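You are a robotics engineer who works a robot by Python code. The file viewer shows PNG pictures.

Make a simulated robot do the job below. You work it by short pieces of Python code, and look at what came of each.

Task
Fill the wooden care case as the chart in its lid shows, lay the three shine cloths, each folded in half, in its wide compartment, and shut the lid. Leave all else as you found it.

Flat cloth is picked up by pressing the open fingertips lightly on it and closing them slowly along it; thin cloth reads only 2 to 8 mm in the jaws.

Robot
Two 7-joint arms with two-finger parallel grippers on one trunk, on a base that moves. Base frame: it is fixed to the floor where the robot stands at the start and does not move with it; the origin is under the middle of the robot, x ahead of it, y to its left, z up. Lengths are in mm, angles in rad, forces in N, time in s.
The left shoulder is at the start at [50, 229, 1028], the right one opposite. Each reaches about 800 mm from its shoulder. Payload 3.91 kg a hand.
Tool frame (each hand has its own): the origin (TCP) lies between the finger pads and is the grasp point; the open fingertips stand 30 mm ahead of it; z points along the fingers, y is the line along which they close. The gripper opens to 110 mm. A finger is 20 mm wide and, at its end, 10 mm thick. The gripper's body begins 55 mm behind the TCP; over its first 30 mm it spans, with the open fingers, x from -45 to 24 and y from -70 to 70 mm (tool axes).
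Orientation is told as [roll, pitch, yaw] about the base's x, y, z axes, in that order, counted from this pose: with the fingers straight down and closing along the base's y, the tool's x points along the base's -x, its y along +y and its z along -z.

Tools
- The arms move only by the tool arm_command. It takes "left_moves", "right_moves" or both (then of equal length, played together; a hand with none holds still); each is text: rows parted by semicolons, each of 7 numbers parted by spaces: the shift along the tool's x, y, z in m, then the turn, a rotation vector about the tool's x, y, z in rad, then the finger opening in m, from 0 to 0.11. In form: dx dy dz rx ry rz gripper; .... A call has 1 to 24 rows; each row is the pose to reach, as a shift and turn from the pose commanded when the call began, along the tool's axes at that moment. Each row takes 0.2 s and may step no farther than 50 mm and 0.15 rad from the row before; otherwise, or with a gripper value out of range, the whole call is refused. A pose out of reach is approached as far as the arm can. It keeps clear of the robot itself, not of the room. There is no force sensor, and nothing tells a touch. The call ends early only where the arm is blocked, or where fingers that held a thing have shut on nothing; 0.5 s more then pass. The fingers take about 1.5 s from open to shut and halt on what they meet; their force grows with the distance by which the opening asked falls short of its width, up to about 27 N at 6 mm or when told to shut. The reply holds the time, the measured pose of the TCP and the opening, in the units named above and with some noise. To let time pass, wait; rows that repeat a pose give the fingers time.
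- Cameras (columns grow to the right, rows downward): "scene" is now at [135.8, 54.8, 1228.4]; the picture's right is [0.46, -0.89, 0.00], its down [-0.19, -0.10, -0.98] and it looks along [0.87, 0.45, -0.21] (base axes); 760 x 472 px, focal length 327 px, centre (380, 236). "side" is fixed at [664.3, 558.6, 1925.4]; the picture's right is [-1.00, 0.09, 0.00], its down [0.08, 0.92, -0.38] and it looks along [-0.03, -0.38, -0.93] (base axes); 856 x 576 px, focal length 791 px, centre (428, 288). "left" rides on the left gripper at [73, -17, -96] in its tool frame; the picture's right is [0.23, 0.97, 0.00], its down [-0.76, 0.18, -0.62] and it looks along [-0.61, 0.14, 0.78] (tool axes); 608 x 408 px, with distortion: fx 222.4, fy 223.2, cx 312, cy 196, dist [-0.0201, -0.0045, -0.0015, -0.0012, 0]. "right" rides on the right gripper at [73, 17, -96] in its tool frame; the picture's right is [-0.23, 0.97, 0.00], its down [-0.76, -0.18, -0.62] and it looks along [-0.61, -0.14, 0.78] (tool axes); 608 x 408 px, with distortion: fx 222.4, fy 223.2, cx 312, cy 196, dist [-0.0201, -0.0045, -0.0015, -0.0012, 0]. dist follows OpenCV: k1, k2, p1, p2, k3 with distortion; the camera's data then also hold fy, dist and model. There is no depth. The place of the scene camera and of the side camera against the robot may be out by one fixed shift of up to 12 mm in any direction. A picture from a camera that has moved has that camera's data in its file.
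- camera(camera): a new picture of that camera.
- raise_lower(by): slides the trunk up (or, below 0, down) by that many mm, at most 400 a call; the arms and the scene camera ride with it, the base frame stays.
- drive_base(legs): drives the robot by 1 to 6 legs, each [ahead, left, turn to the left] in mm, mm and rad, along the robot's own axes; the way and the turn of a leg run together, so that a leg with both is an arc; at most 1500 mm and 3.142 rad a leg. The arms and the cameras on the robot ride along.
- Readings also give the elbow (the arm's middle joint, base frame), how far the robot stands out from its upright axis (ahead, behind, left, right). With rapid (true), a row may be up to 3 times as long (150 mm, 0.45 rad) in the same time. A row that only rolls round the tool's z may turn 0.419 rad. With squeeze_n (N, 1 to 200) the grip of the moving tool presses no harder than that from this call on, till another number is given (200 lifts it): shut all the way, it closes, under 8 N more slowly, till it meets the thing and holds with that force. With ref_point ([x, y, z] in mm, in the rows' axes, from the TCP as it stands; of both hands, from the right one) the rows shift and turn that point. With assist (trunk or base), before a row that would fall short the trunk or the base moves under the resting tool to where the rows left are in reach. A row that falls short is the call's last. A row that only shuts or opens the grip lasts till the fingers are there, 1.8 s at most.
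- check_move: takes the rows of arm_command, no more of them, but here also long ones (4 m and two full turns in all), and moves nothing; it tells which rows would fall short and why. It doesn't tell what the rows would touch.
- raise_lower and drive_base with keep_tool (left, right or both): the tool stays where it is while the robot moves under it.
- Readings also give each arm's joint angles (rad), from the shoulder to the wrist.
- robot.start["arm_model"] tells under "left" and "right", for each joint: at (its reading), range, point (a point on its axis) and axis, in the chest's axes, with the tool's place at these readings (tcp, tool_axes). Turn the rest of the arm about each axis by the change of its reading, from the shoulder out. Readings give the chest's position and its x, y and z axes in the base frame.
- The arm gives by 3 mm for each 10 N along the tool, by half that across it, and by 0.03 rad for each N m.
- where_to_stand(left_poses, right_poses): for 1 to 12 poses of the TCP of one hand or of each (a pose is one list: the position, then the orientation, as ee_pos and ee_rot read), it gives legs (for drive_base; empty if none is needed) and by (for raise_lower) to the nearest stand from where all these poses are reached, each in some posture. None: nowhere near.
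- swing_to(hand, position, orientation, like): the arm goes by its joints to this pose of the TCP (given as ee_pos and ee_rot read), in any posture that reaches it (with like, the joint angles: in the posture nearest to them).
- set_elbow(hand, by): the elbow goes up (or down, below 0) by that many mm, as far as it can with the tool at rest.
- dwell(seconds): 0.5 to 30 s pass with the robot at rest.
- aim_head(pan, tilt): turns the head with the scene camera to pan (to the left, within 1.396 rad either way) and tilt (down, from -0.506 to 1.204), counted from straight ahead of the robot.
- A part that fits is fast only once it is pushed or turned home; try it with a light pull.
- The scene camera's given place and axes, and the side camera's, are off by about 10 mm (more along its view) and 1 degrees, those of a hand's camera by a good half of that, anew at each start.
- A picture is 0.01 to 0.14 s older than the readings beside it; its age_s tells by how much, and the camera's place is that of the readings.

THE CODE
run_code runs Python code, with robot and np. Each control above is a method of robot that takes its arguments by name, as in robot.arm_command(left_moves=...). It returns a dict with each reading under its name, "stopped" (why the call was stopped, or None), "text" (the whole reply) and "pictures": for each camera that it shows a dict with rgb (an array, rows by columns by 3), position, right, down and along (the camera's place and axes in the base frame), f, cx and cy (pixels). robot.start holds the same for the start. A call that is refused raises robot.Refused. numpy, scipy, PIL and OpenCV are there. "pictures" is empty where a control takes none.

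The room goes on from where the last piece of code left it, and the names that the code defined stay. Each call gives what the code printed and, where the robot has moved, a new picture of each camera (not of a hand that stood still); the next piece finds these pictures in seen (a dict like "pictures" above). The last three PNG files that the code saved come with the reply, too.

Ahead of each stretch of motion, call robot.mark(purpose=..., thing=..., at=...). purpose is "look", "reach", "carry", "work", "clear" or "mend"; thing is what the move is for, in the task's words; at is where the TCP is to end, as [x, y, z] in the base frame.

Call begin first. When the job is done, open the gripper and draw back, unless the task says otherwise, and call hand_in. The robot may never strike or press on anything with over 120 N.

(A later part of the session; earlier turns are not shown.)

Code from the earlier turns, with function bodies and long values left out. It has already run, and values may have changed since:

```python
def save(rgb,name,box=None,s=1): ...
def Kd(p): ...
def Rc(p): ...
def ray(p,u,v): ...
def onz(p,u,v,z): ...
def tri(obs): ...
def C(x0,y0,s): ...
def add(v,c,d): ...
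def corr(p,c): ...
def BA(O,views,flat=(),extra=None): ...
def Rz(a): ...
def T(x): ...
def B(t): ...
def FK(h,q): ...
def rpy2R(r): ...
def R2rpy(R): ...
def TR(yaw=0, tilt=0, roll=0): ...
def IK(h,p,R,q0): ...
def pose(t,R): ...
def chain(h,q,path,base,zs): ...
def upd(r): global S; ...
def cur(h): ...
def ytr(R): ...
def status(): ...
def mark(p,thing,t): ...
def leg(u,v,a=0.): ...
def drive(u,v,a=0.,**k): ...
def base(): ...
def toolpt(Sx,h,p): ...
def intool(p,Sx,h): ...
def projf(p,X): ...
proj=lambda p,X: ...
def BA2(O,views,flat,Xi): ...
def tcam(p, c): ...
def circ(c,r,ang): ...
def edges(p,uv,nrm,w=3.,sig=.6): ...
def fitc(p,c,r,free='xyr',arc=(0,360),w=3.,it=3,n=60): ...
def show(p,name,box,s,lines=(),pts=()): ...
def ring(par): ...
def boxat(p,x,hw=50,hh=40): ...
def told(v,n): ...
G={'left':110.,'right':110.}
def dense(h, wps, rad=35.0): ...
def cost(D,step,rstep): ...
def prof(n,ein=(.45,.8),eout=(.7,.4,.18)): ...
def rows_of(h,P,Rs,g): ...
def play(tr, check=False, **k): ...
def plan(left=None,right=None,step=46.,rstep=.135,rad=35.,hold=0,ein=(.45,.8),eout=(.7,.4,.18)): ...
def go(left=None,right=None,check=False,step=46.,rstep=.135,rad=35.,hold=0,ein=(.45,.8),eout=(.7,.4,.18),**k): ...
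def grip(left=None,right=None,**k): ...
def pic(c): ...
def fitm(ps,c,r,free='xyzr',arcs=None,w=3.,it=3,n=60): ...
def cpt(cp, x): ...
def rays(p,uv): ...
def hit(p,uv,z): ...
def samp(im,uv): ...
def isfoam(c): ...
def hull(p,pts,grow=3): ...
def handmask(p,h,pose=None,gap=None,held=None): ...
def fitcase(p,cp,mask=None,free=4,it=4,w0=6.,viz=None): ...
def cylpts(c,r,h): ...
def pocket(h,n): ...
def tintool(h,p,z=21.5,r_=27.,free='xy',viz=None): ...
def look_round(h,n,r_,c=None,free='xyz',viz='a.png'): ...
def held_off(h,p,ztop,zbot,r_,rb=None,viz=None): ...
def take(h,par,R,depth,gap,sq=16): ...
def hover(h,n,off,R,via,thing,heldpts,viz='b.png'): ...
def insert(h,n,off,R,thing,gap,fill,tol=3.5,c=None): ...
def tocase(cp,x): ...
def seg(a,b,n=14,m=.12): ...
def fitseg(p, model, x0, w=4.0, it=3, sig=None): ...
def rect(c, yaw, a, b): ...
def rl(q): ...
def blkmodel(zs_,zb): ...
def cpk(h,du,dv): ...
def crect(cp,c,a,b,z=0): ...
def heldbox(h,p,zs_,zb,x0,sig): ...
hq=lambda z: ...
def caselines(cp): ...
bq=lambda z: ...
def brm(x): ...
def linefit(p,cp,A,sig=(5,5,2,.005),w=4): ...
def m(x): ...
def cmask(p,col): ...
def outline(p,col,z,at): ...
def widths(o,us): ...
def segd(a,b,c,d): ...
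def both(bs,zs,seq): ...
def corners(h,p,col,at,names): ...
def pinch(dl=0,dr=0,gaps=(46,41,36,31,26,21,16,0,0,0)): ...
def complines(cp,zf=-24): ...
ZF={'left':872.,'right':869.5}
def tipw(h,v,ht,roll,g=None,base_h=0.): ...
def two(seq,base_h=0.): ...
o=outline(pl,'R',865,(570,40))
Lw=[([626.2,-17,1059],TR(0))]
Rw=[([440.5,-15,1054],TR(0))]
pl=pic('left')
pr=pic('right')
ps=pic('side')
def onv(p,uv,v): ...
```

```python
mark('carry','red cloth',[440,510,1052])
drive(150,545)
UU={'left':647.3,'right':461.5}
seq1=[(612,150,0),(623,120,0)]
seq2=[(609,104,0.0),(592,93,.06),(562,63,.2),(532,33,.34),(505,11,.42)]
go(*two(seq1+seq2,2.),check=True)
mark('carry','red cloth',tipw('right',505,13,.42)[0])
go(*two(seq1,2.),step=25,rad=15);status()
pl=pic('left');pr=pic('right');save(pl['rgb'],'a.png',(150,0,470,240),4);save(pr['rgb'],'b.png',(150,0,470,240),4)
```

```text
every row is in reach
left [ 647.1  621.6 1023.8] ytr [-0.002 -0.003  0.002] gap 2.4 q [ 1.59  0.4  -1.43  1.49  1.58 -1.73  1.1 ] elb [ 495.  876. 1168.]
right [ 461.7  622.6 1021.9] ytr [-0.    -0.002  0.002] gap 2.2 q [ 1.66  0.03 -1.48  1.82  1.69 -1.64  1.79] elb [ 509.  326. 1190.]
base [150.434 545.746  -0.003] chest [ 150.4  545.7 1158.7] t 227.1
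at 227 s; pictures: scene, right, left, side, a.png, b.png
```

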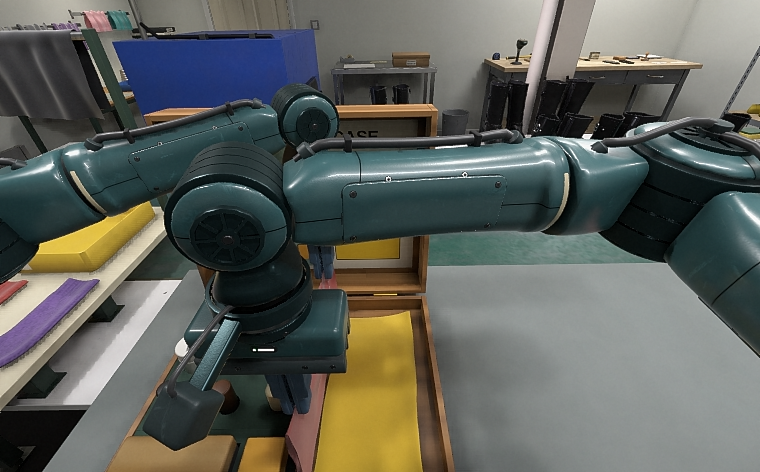

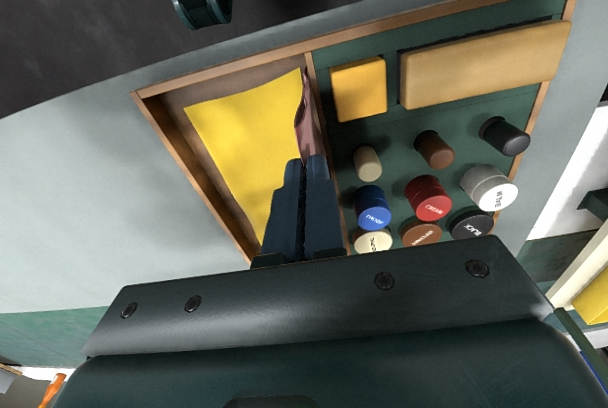

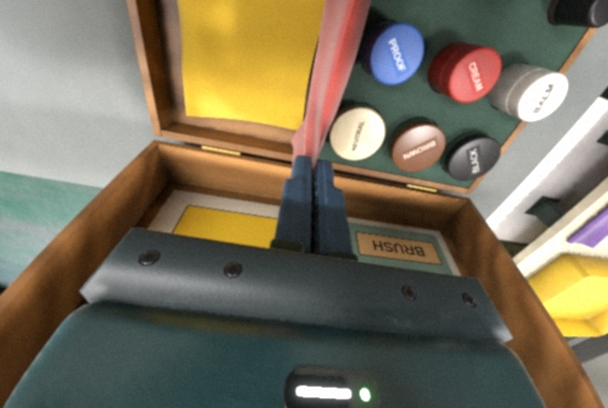

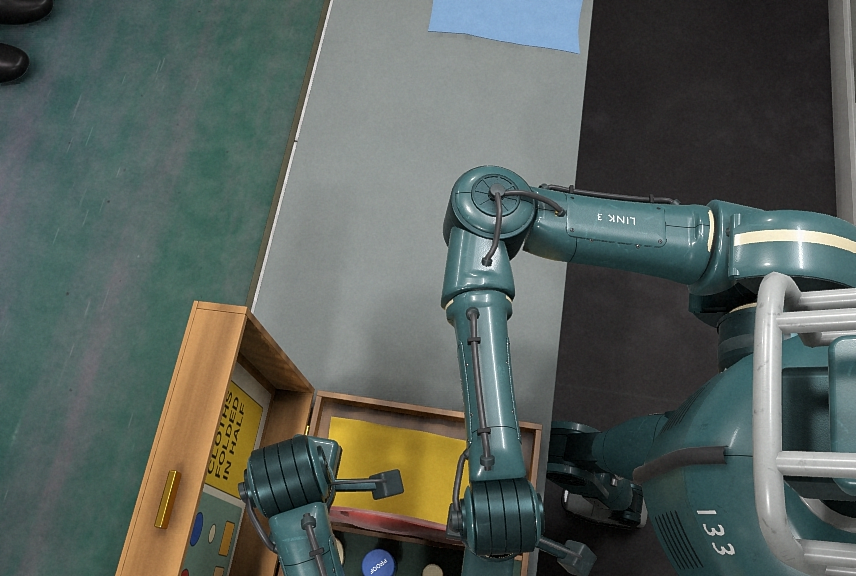

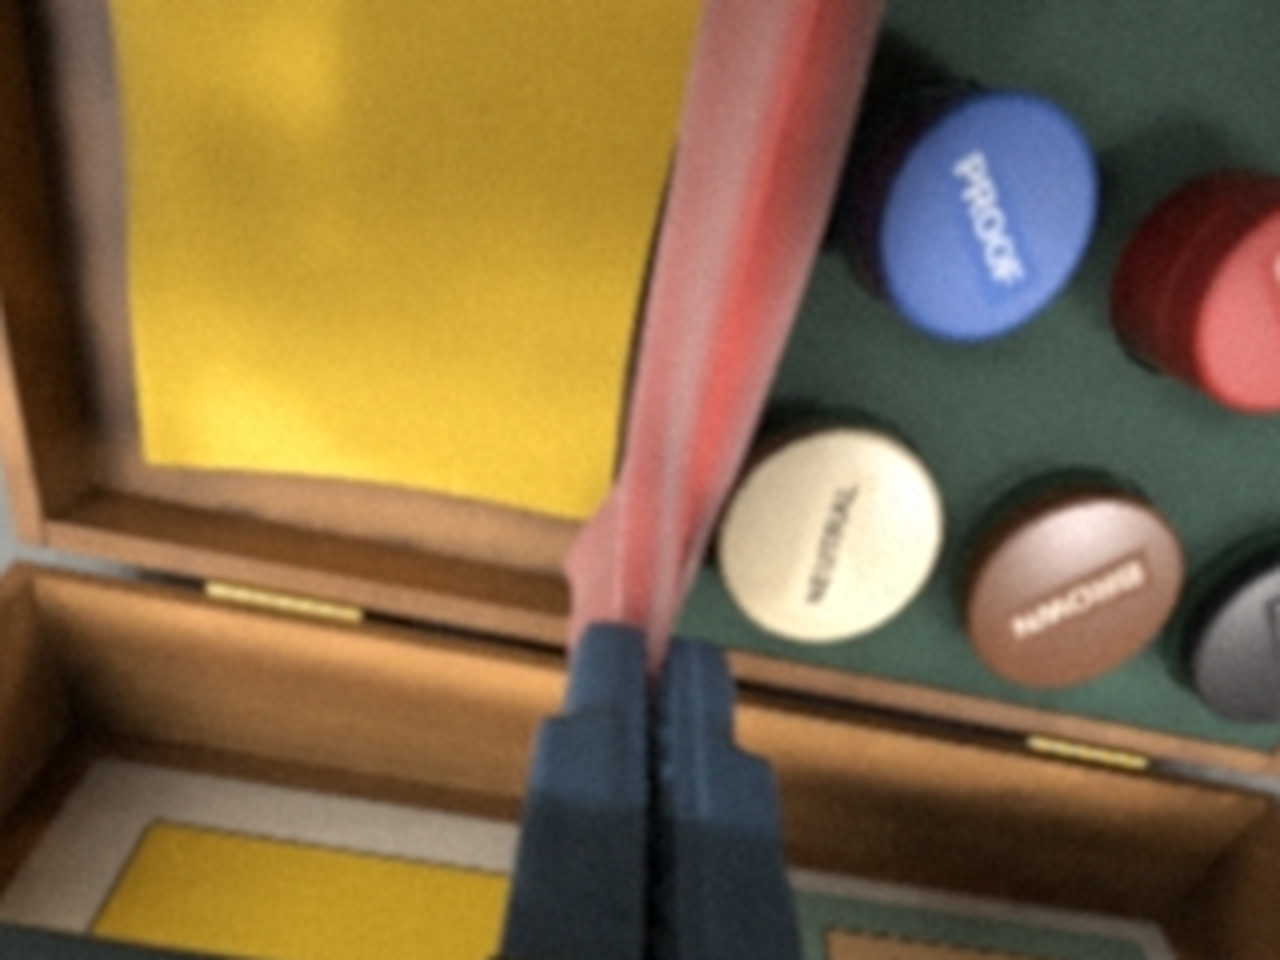

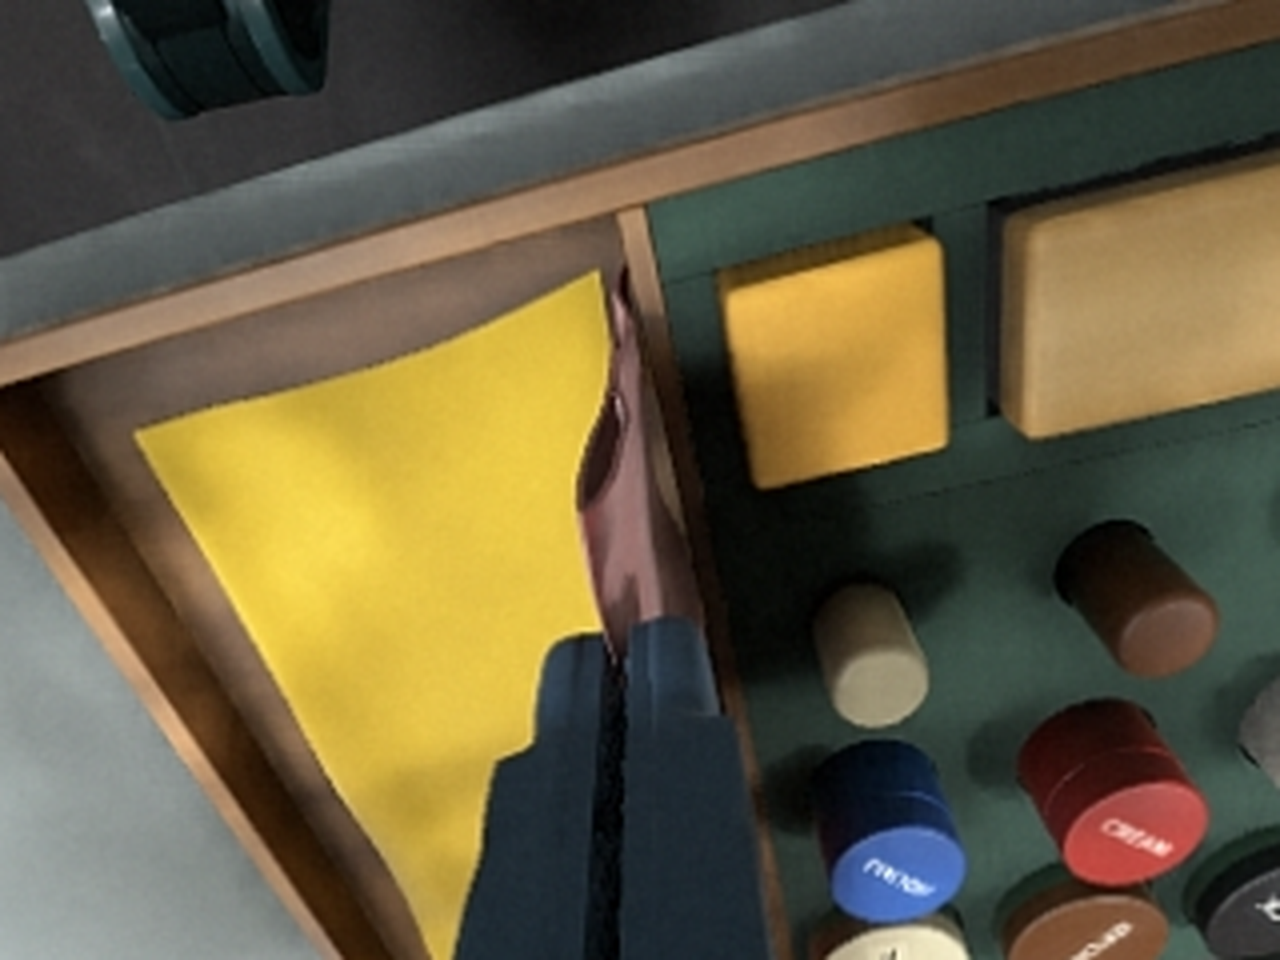

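```python
go(*two([(609,104,0.0),(592,93,.06),(575,76,.14)],2.),step=12,rad=12,ein=(.7,),eout=(.7,));status()
pl=pic('left');pr=pic('right');save(pl['rgb'],'a.png',(200,0,460,220),5);save(pr['rgb'],'b.png',(220,20,420,220),6)
ps=pic('side');save(ps['rgb'],'c.png',(290,420,560,576),5)
```

```text
left [647.1 569.7 980.5] ytr [-0.002  0.003  0.14 ] gap 2.4 q [ 1.56  0.18 -1.52  1.35  1.49 -1.74  1.16] elb [ 510.  811. 1156.]
right [461.3 571.3 976.5] ytr [-0.001  0.002  0.139] gap 2.2 q [ 1.54  0.29 -1.52  2.07  1.54 -1.48  1.78] elb [ 503.  247. 1151.]
base [150.459 545.649  -0.003] chest [ 150.5  545.6 1158.7] t 230.2
at 230 s; pictures: scene, right, left, side, a.png, b.png, c.png
```

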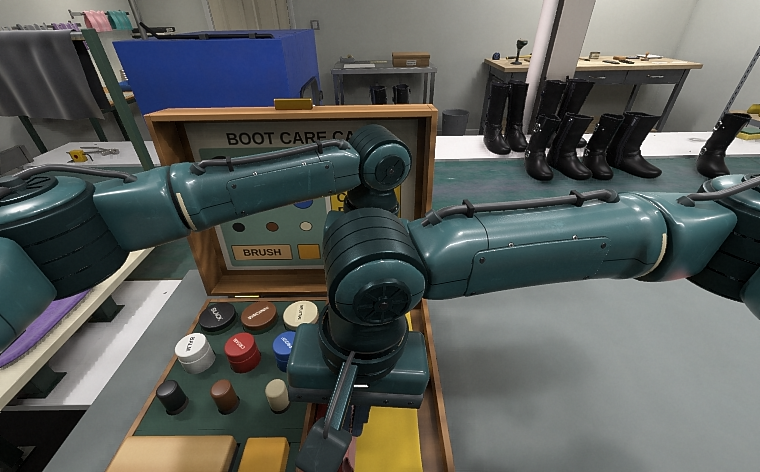

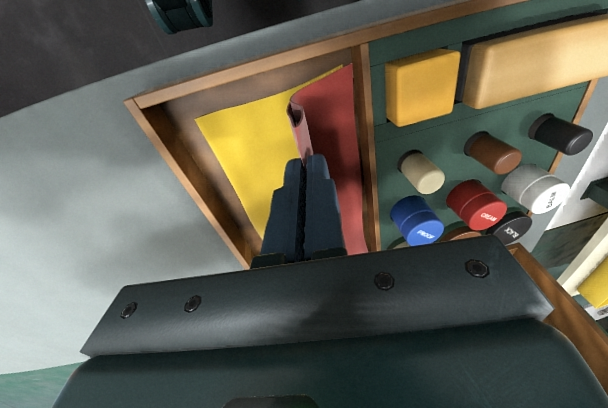

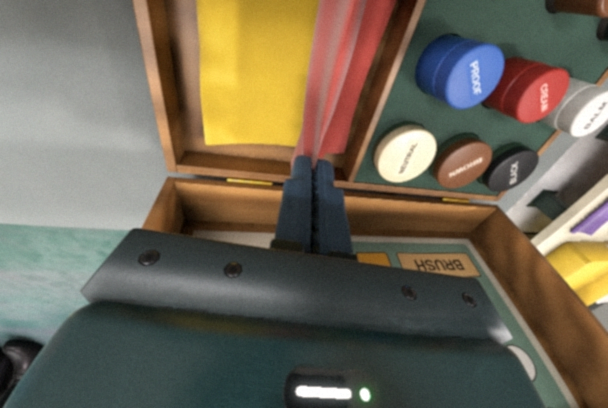

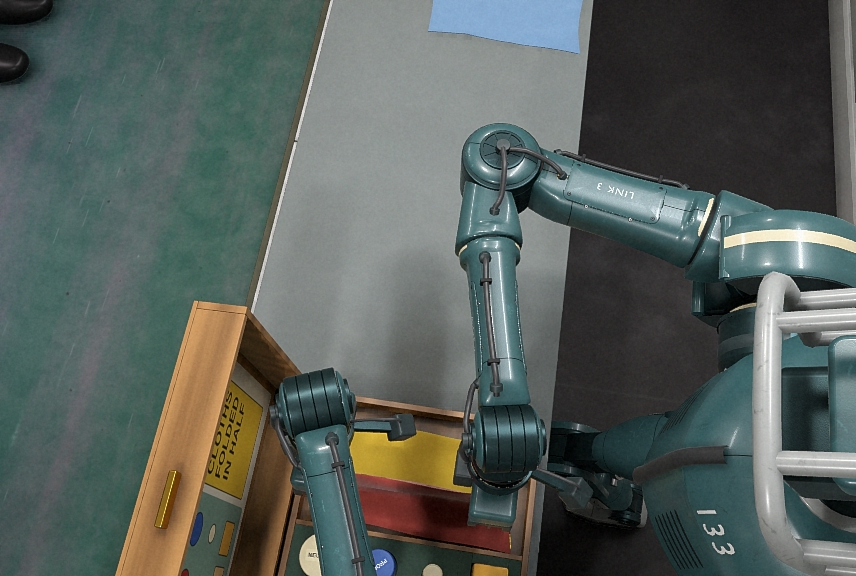

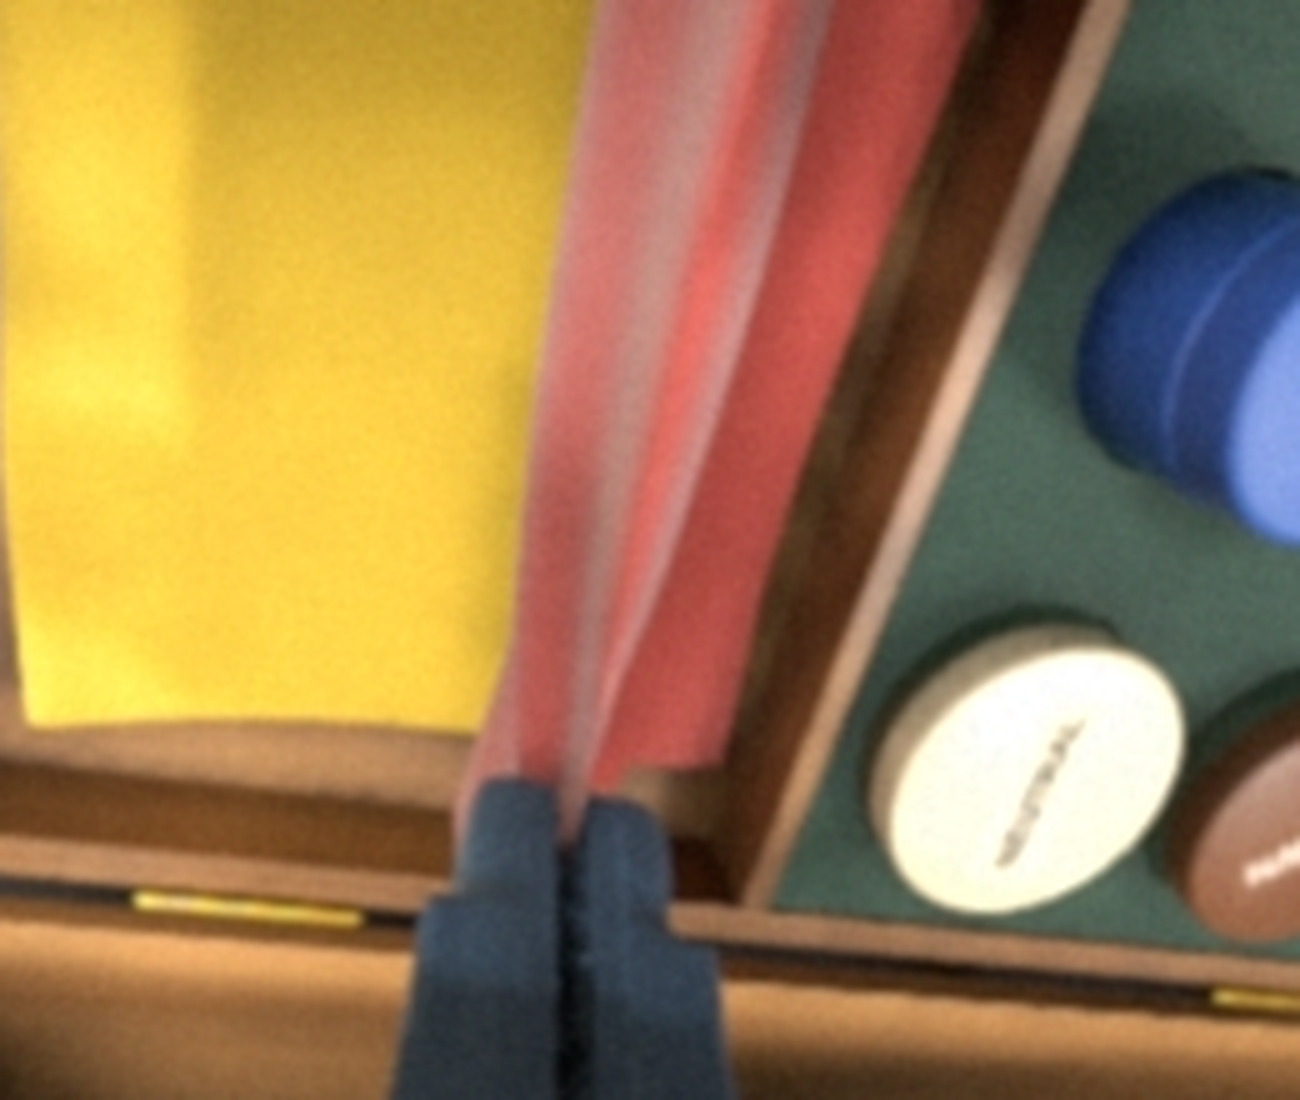

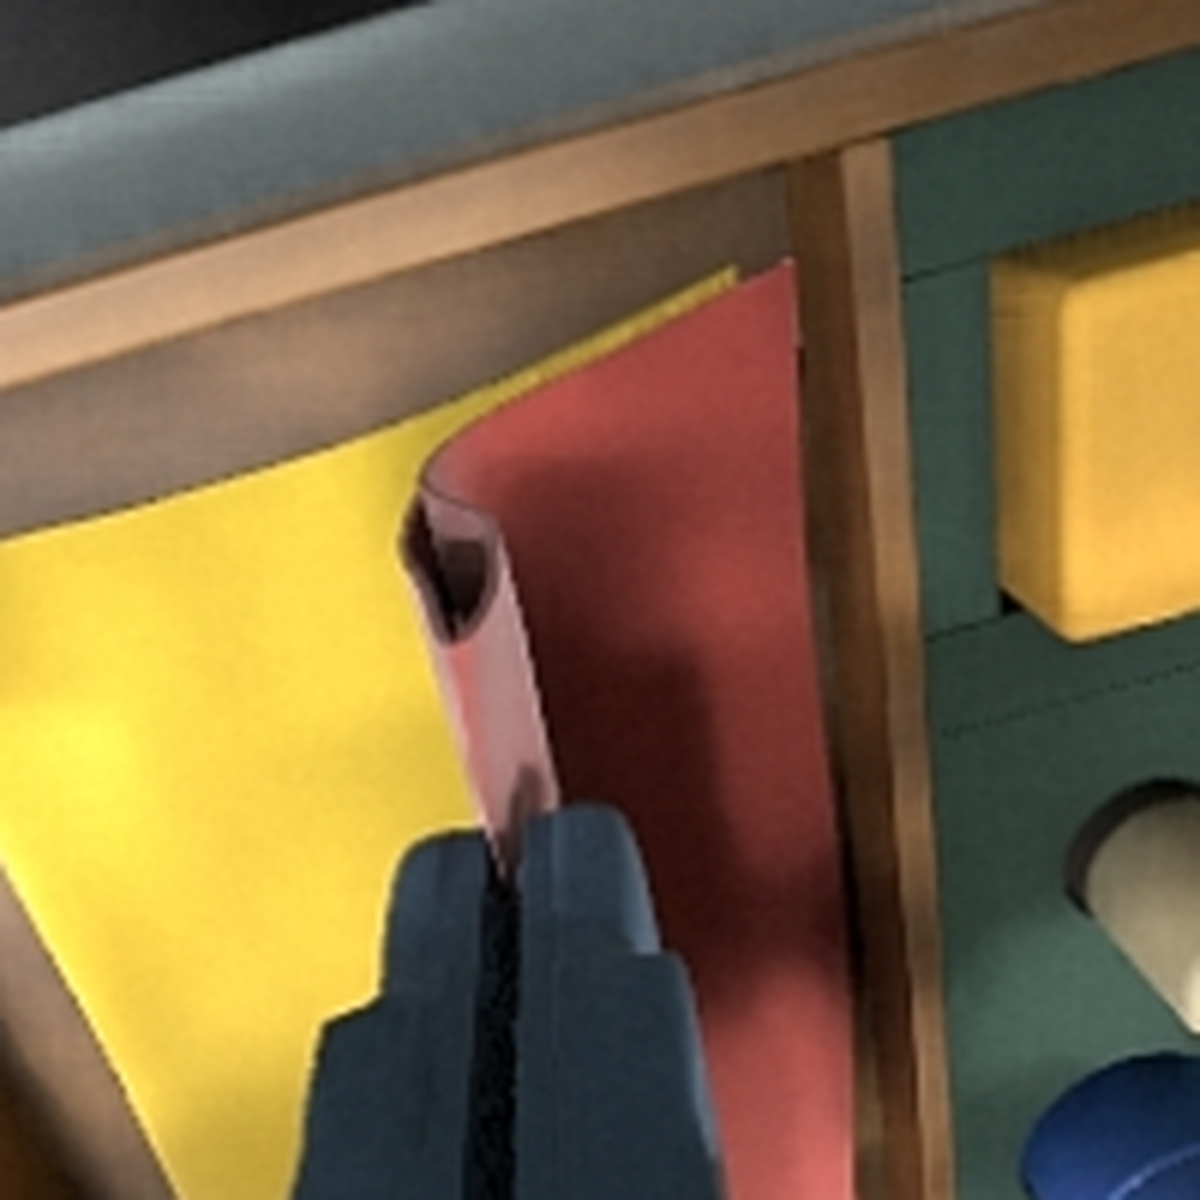

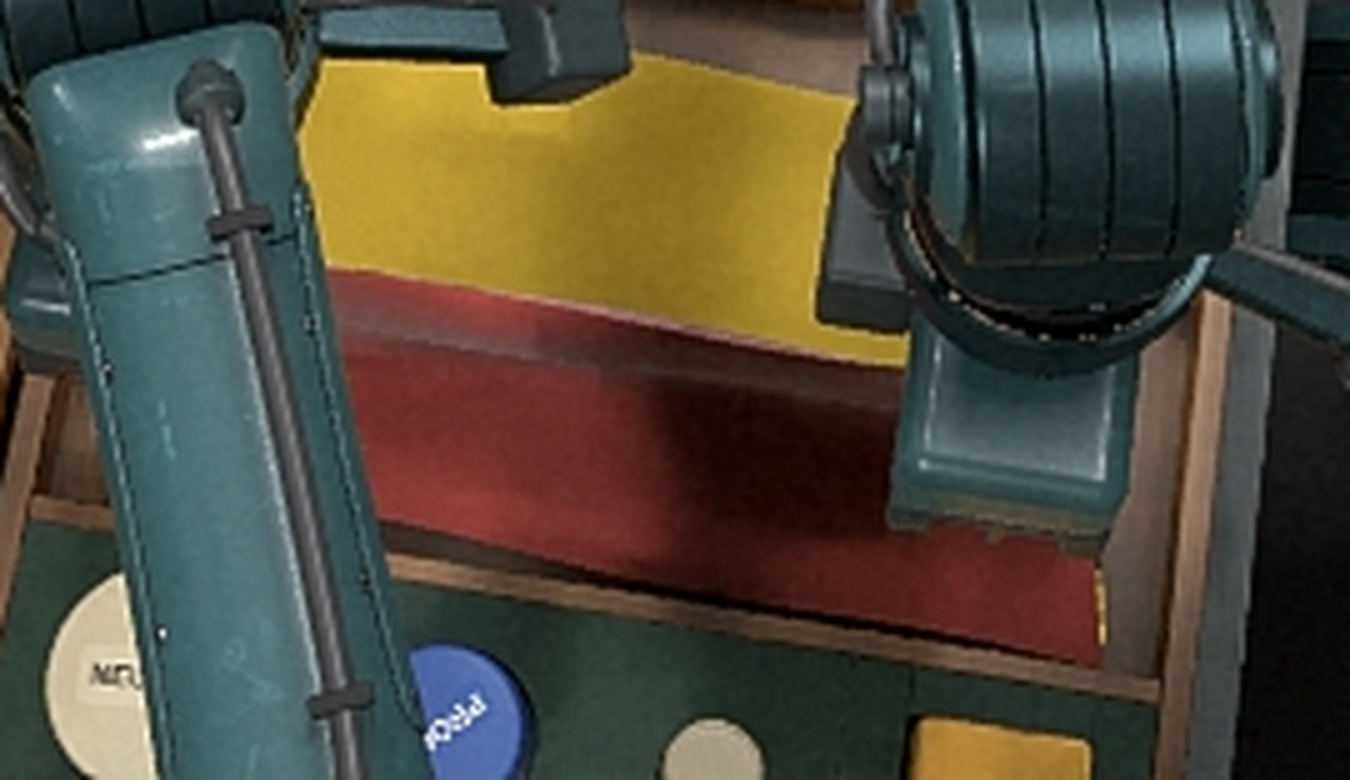

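```python
DVh={'left':-2.5,'right':.5}
go(*two([(556,58,.22),(526,30,.34),(508,14,.4),(501,11,.4)],2.),step=12,rad=12,ein=(.7,));status()
pl=pic('left');pr=pic('right');save(pl['rgb'],'a.png',(200,0,500,260),4.5);save(pr['rgb'],'b.png',(220,20,480,260),5)
ps=pic('side');save(ps['rgb'],'c.png',(290,380,560,576),5)
```

```text
left [647.7 486.8 912.9] ytr [ 0.007 -0.002  0.4  ] gap 2.4 q [ 1.48 -0.29 -1.7   0.78  1.39 -1.79  1.08] elb [ 491.  665. 1128.]
right [461.9 489.5 910.6] ytr [ 0.    -0.     0.399] gap 2.2 q [ 1.32  0.76 -1.59  2.29  1.32 -1.14  1.52] elb [ 429.  117. 1099.]
base [150.505 545.868  -0.003] chest [ 150.5  545.9 1159. ] t 233.0
at 233 s; pictures: scene, right, left, side, a.png, b.png, c.png
```

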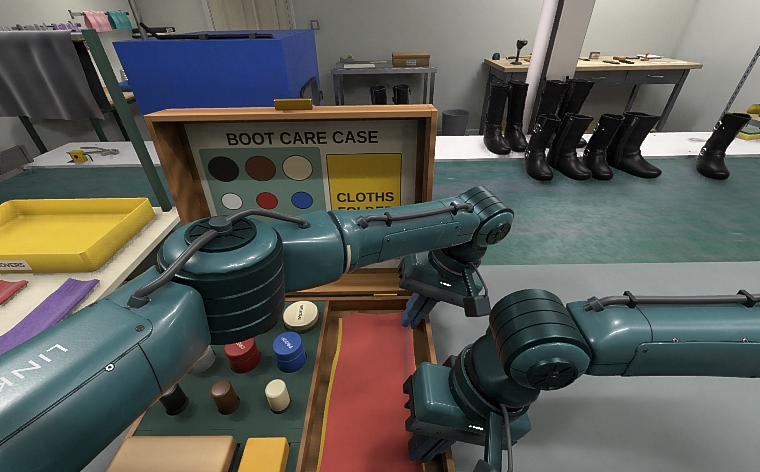

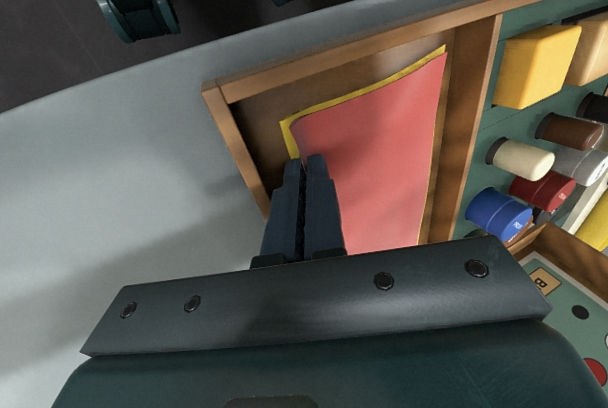

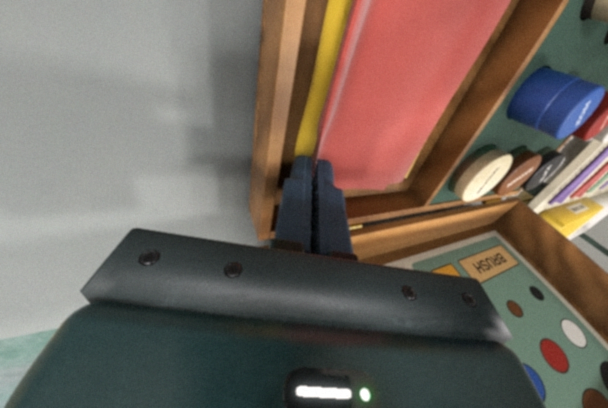

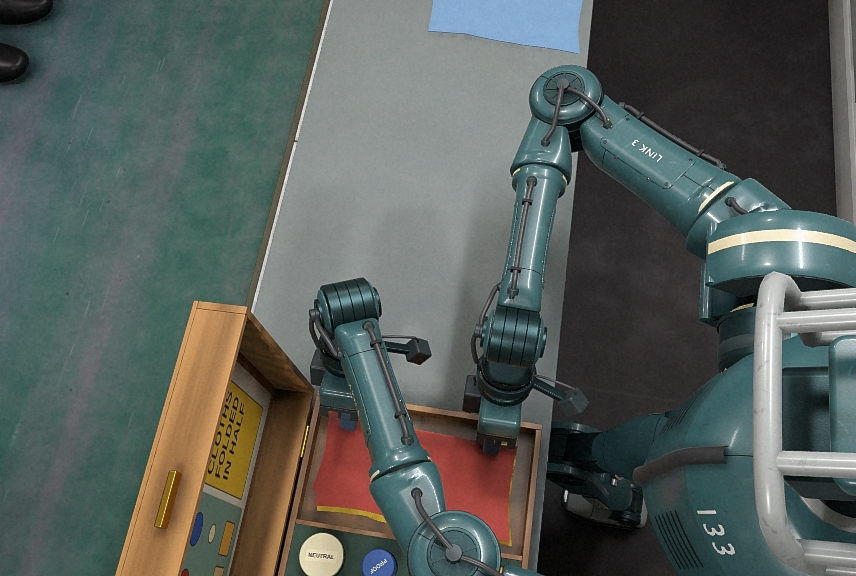

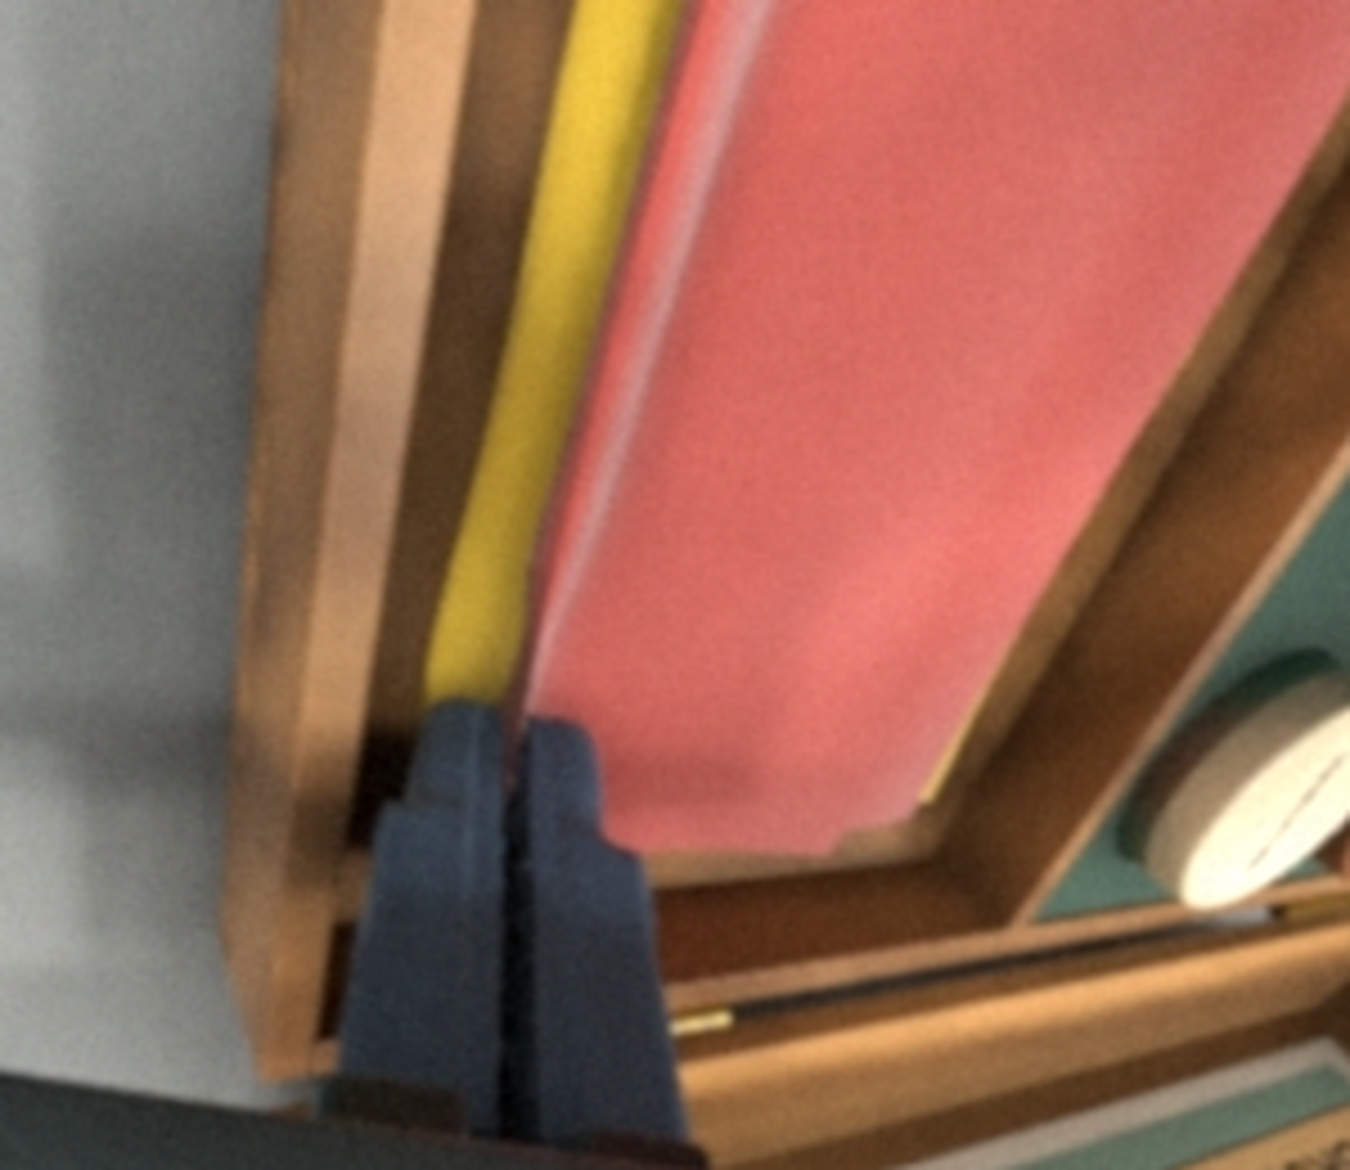

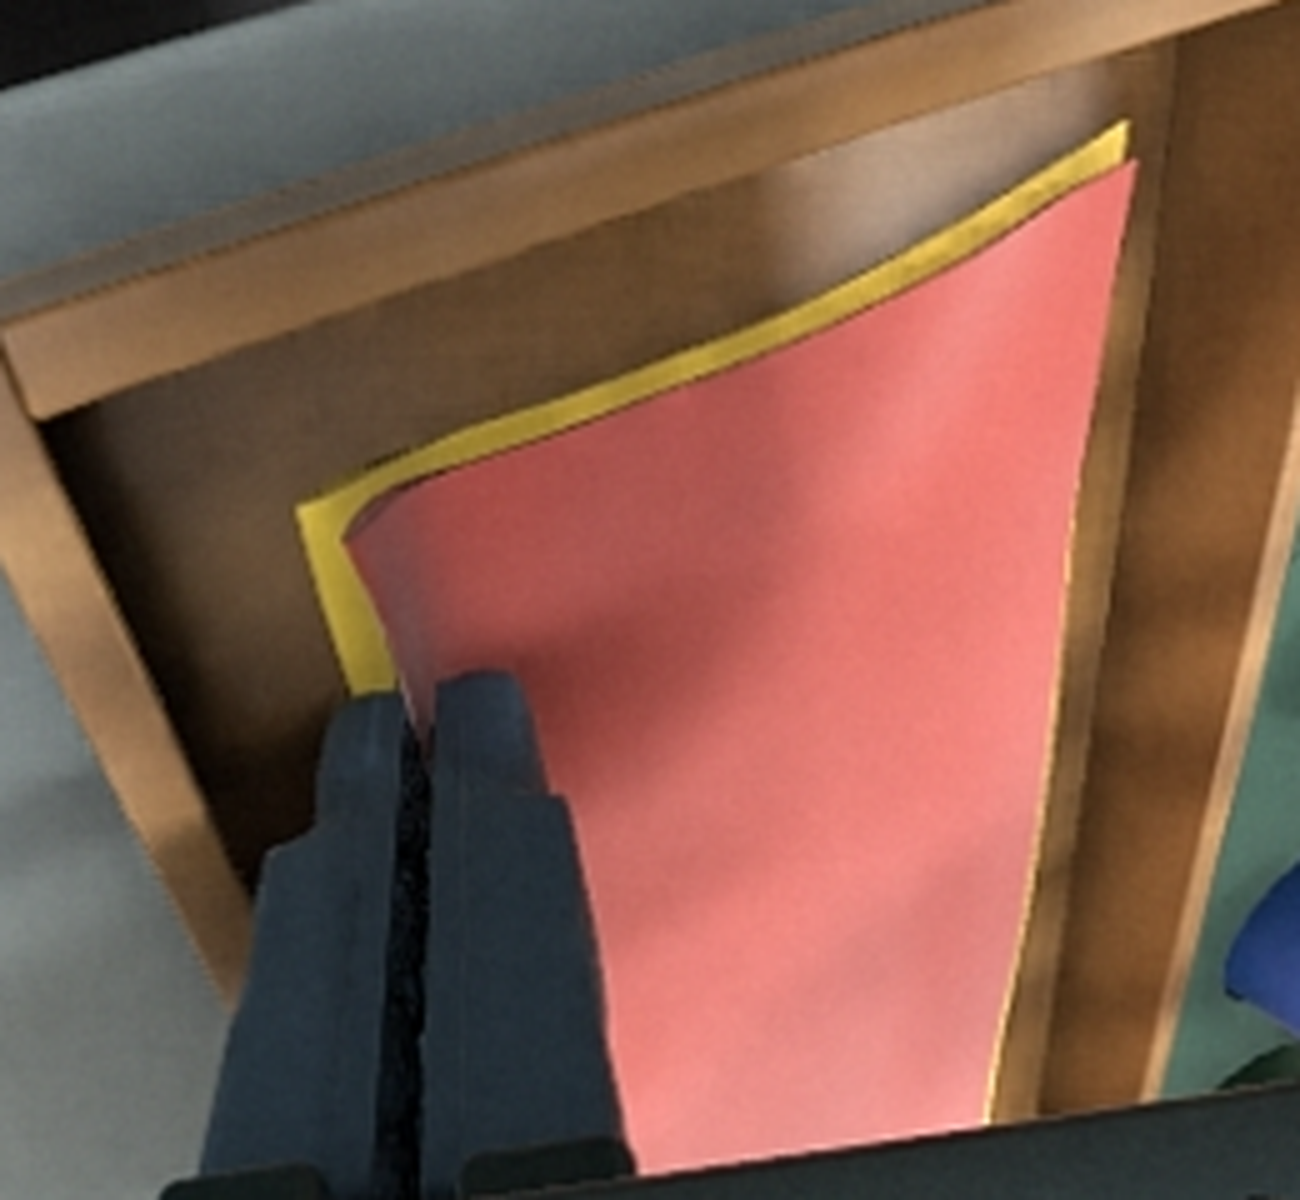

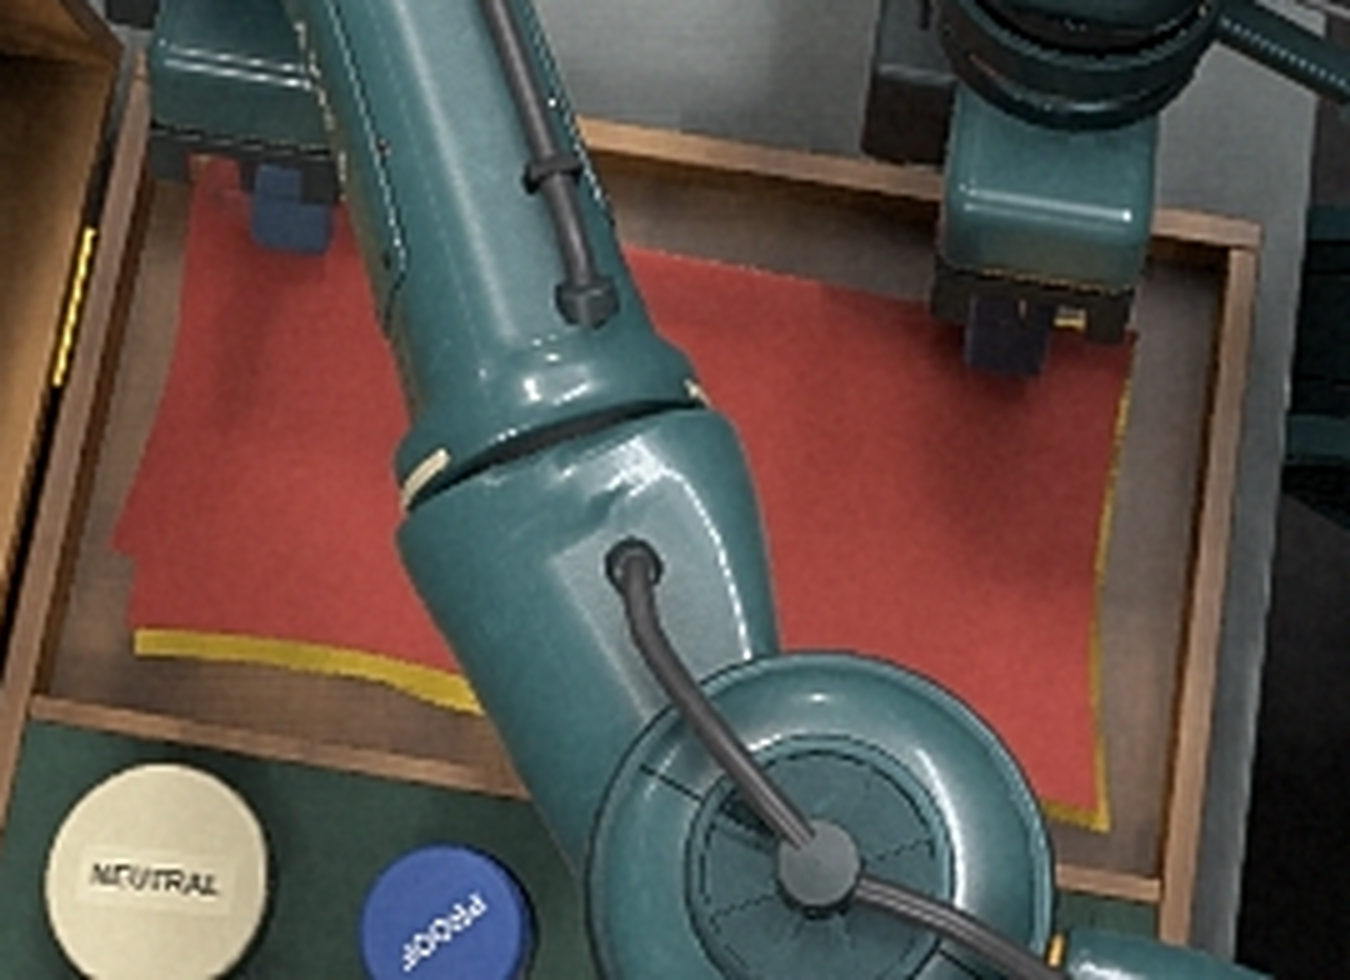

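```python
status()
print(UU,DVh,ZF,G)
```

```text
left [647.7 486.8 912.9] ytr [ 0.007 -0.002  0.4  ] gap 2.4 q [ 1.48 -0.29 -1.7   0.78  1.39 -1.79  1.08] elb [ 491.  665. 1128.]
right [461.9 489.5 910.6] ytr [ 0.    -0.     0.399] gap 2.2 q [ 1.32  0.76 -1.59  2.29  1.32 -1.14  1.52] elb [ 429.  117. 1099.]
base [150.505 545.868  -0.003] chest [ 150.5  545.9 1159. ] t 233.0
{'left': 647.3, 'right': 461.5} {'left': -2.5, 'right': 0.5} {'left': 872.0, 'right': 869.5} {'left': 0.0, 'right': 0.0}
at 233 s; pictures: none, as the robot has not moved
```

```python
p=pic('side');c=projf(p,np.array([550,550,875.]))[0];print(c)
save(p['rgb'],'a.png',(int(c[0]-110),int(c[1]-130),int(c[0]+110),int(c[1]+130)),4)
l=pic('left');save(l['rgb'],'b.png',(0,0,608,408),2)
r=pic('right');save(r['rgb'],'c.png',(0,0,608,408),2)
```

```text
[419.432 474.271]
at 233 s; pictures: a.png, b.png, c.png
```

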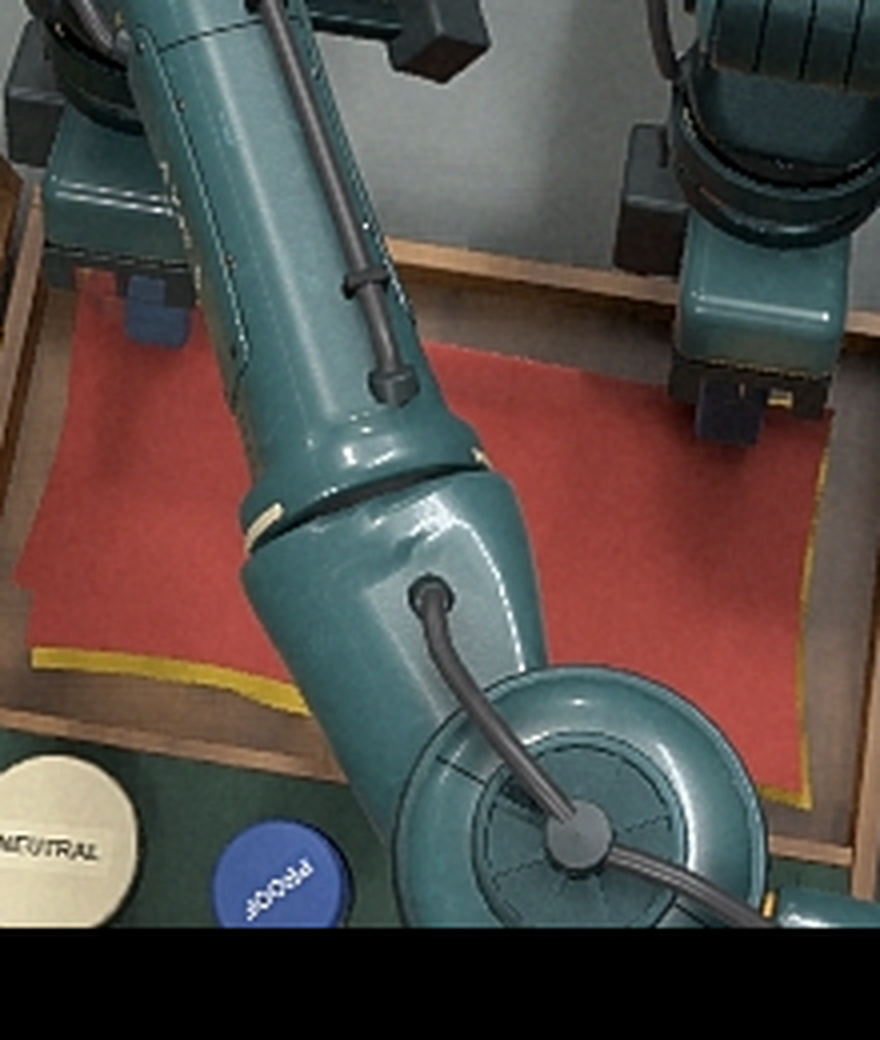

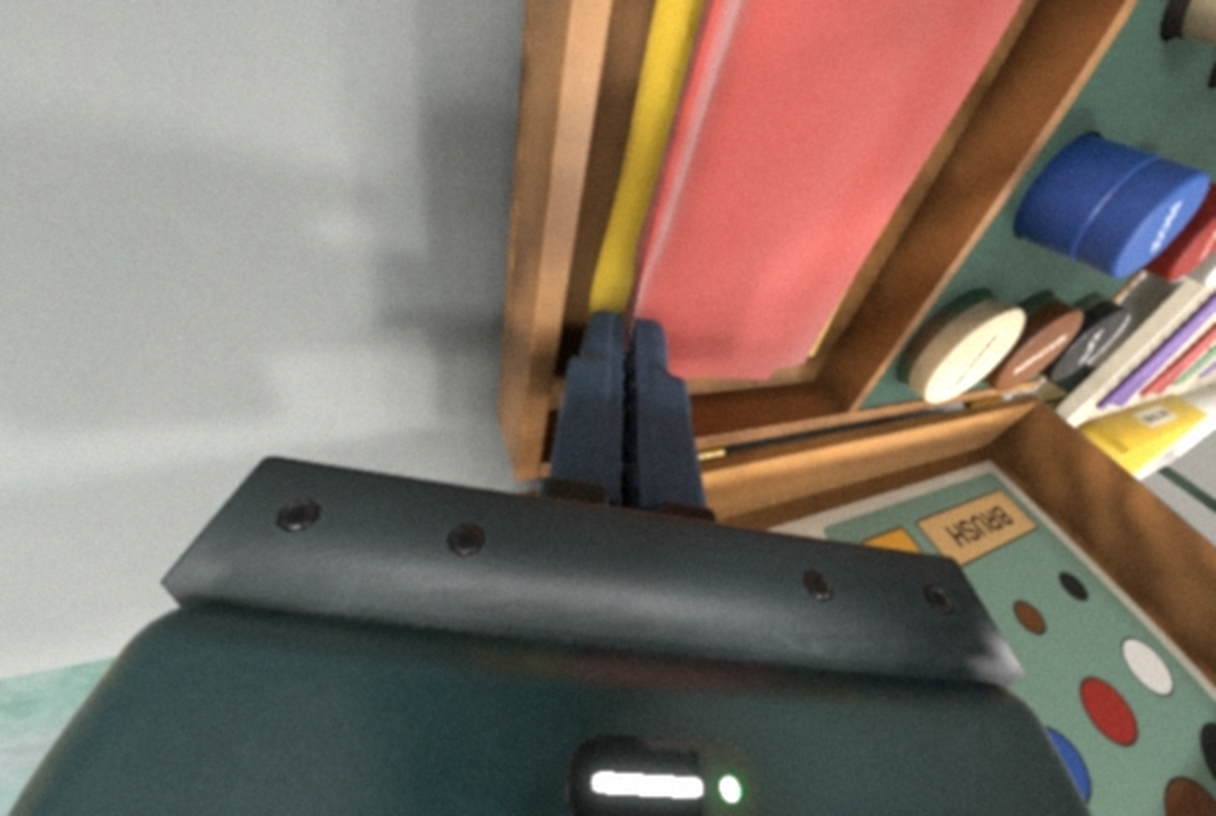

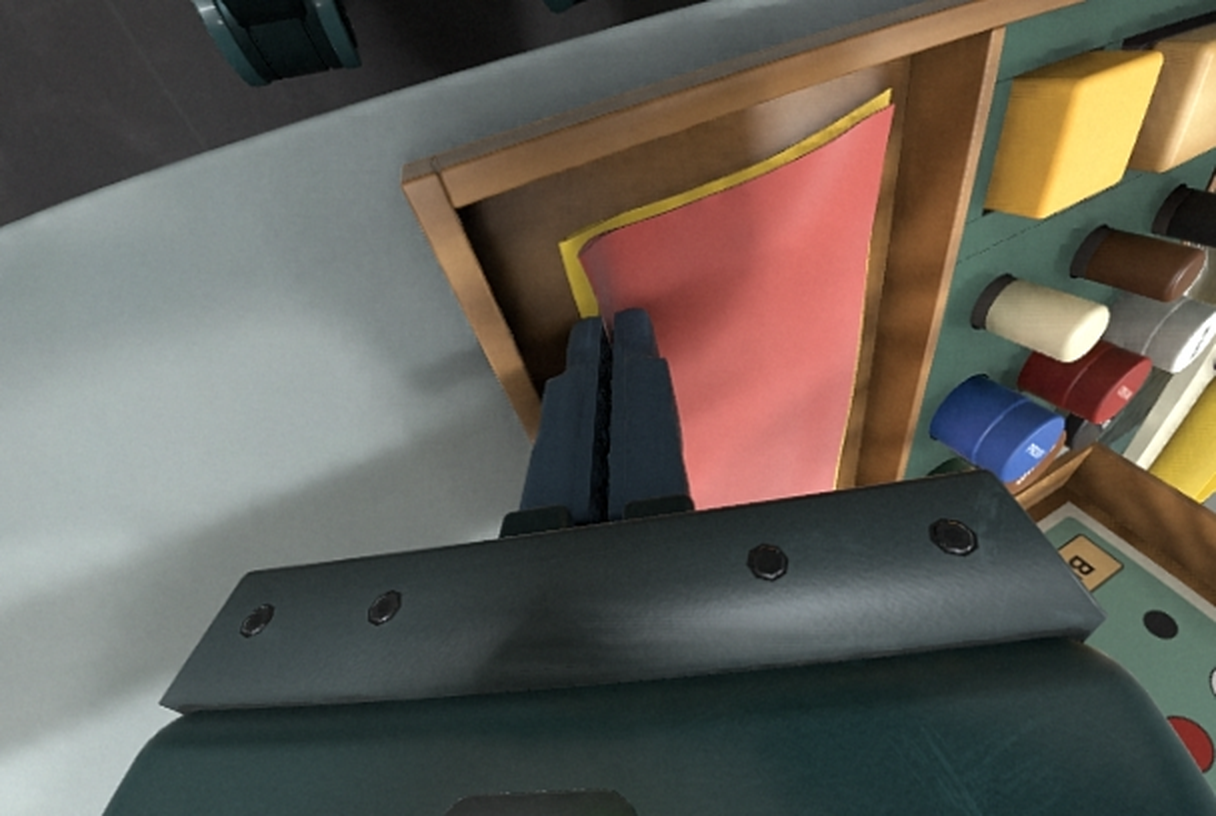

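```python
W=two([(491,40,.38,14),(503,95,0.1,20)],2.)
print([w[-1][0].round(1) for w in W])
mark('clear','red shine cloth',W[1][-1][0])
grip(14,14)
go(*W,step=20,rad=20)
status()
p=pic('side');c=projf(p,np.array([550,550,875.]))[0]
save(p['rgb'],'a.png',(int(c[0]-110),int(c[1]-130),int(c[0]+110),int(c[1]+100)),4)
l=pic('left');save(l['rgb'],'b.png',(0,0,608,408),2)
r=pic('right');save(r['rgb'],'c.png',(0,0,608,408),2)
```

```text
[array([647.3, 497.5, 998.9]), array([461.5, 500.5, 996.4])]
left [647.1 497.7 998.2] ytr [-0.004 -0.     0.101] gap 18.7 q [ 1.58 -0.03 -1.49  1.13  1.5  -1.74  1.16] elb [ 511.  746. 1165.]
right [462.1 501.  996.3] ytr [-0.002  0.004  0.098] gap 18.7 q [ 1.59  0.51 -1.5   2.21  1.62 -1.53  1.7 ] elb [ 480.  183. 1168.]
base [150.556 545.674  -0.003] chest [ 150.6  545.7 1160.8] t 235.5
at 235 s; pictures: scene, right, left, side, a.png, b.png, c.png
```

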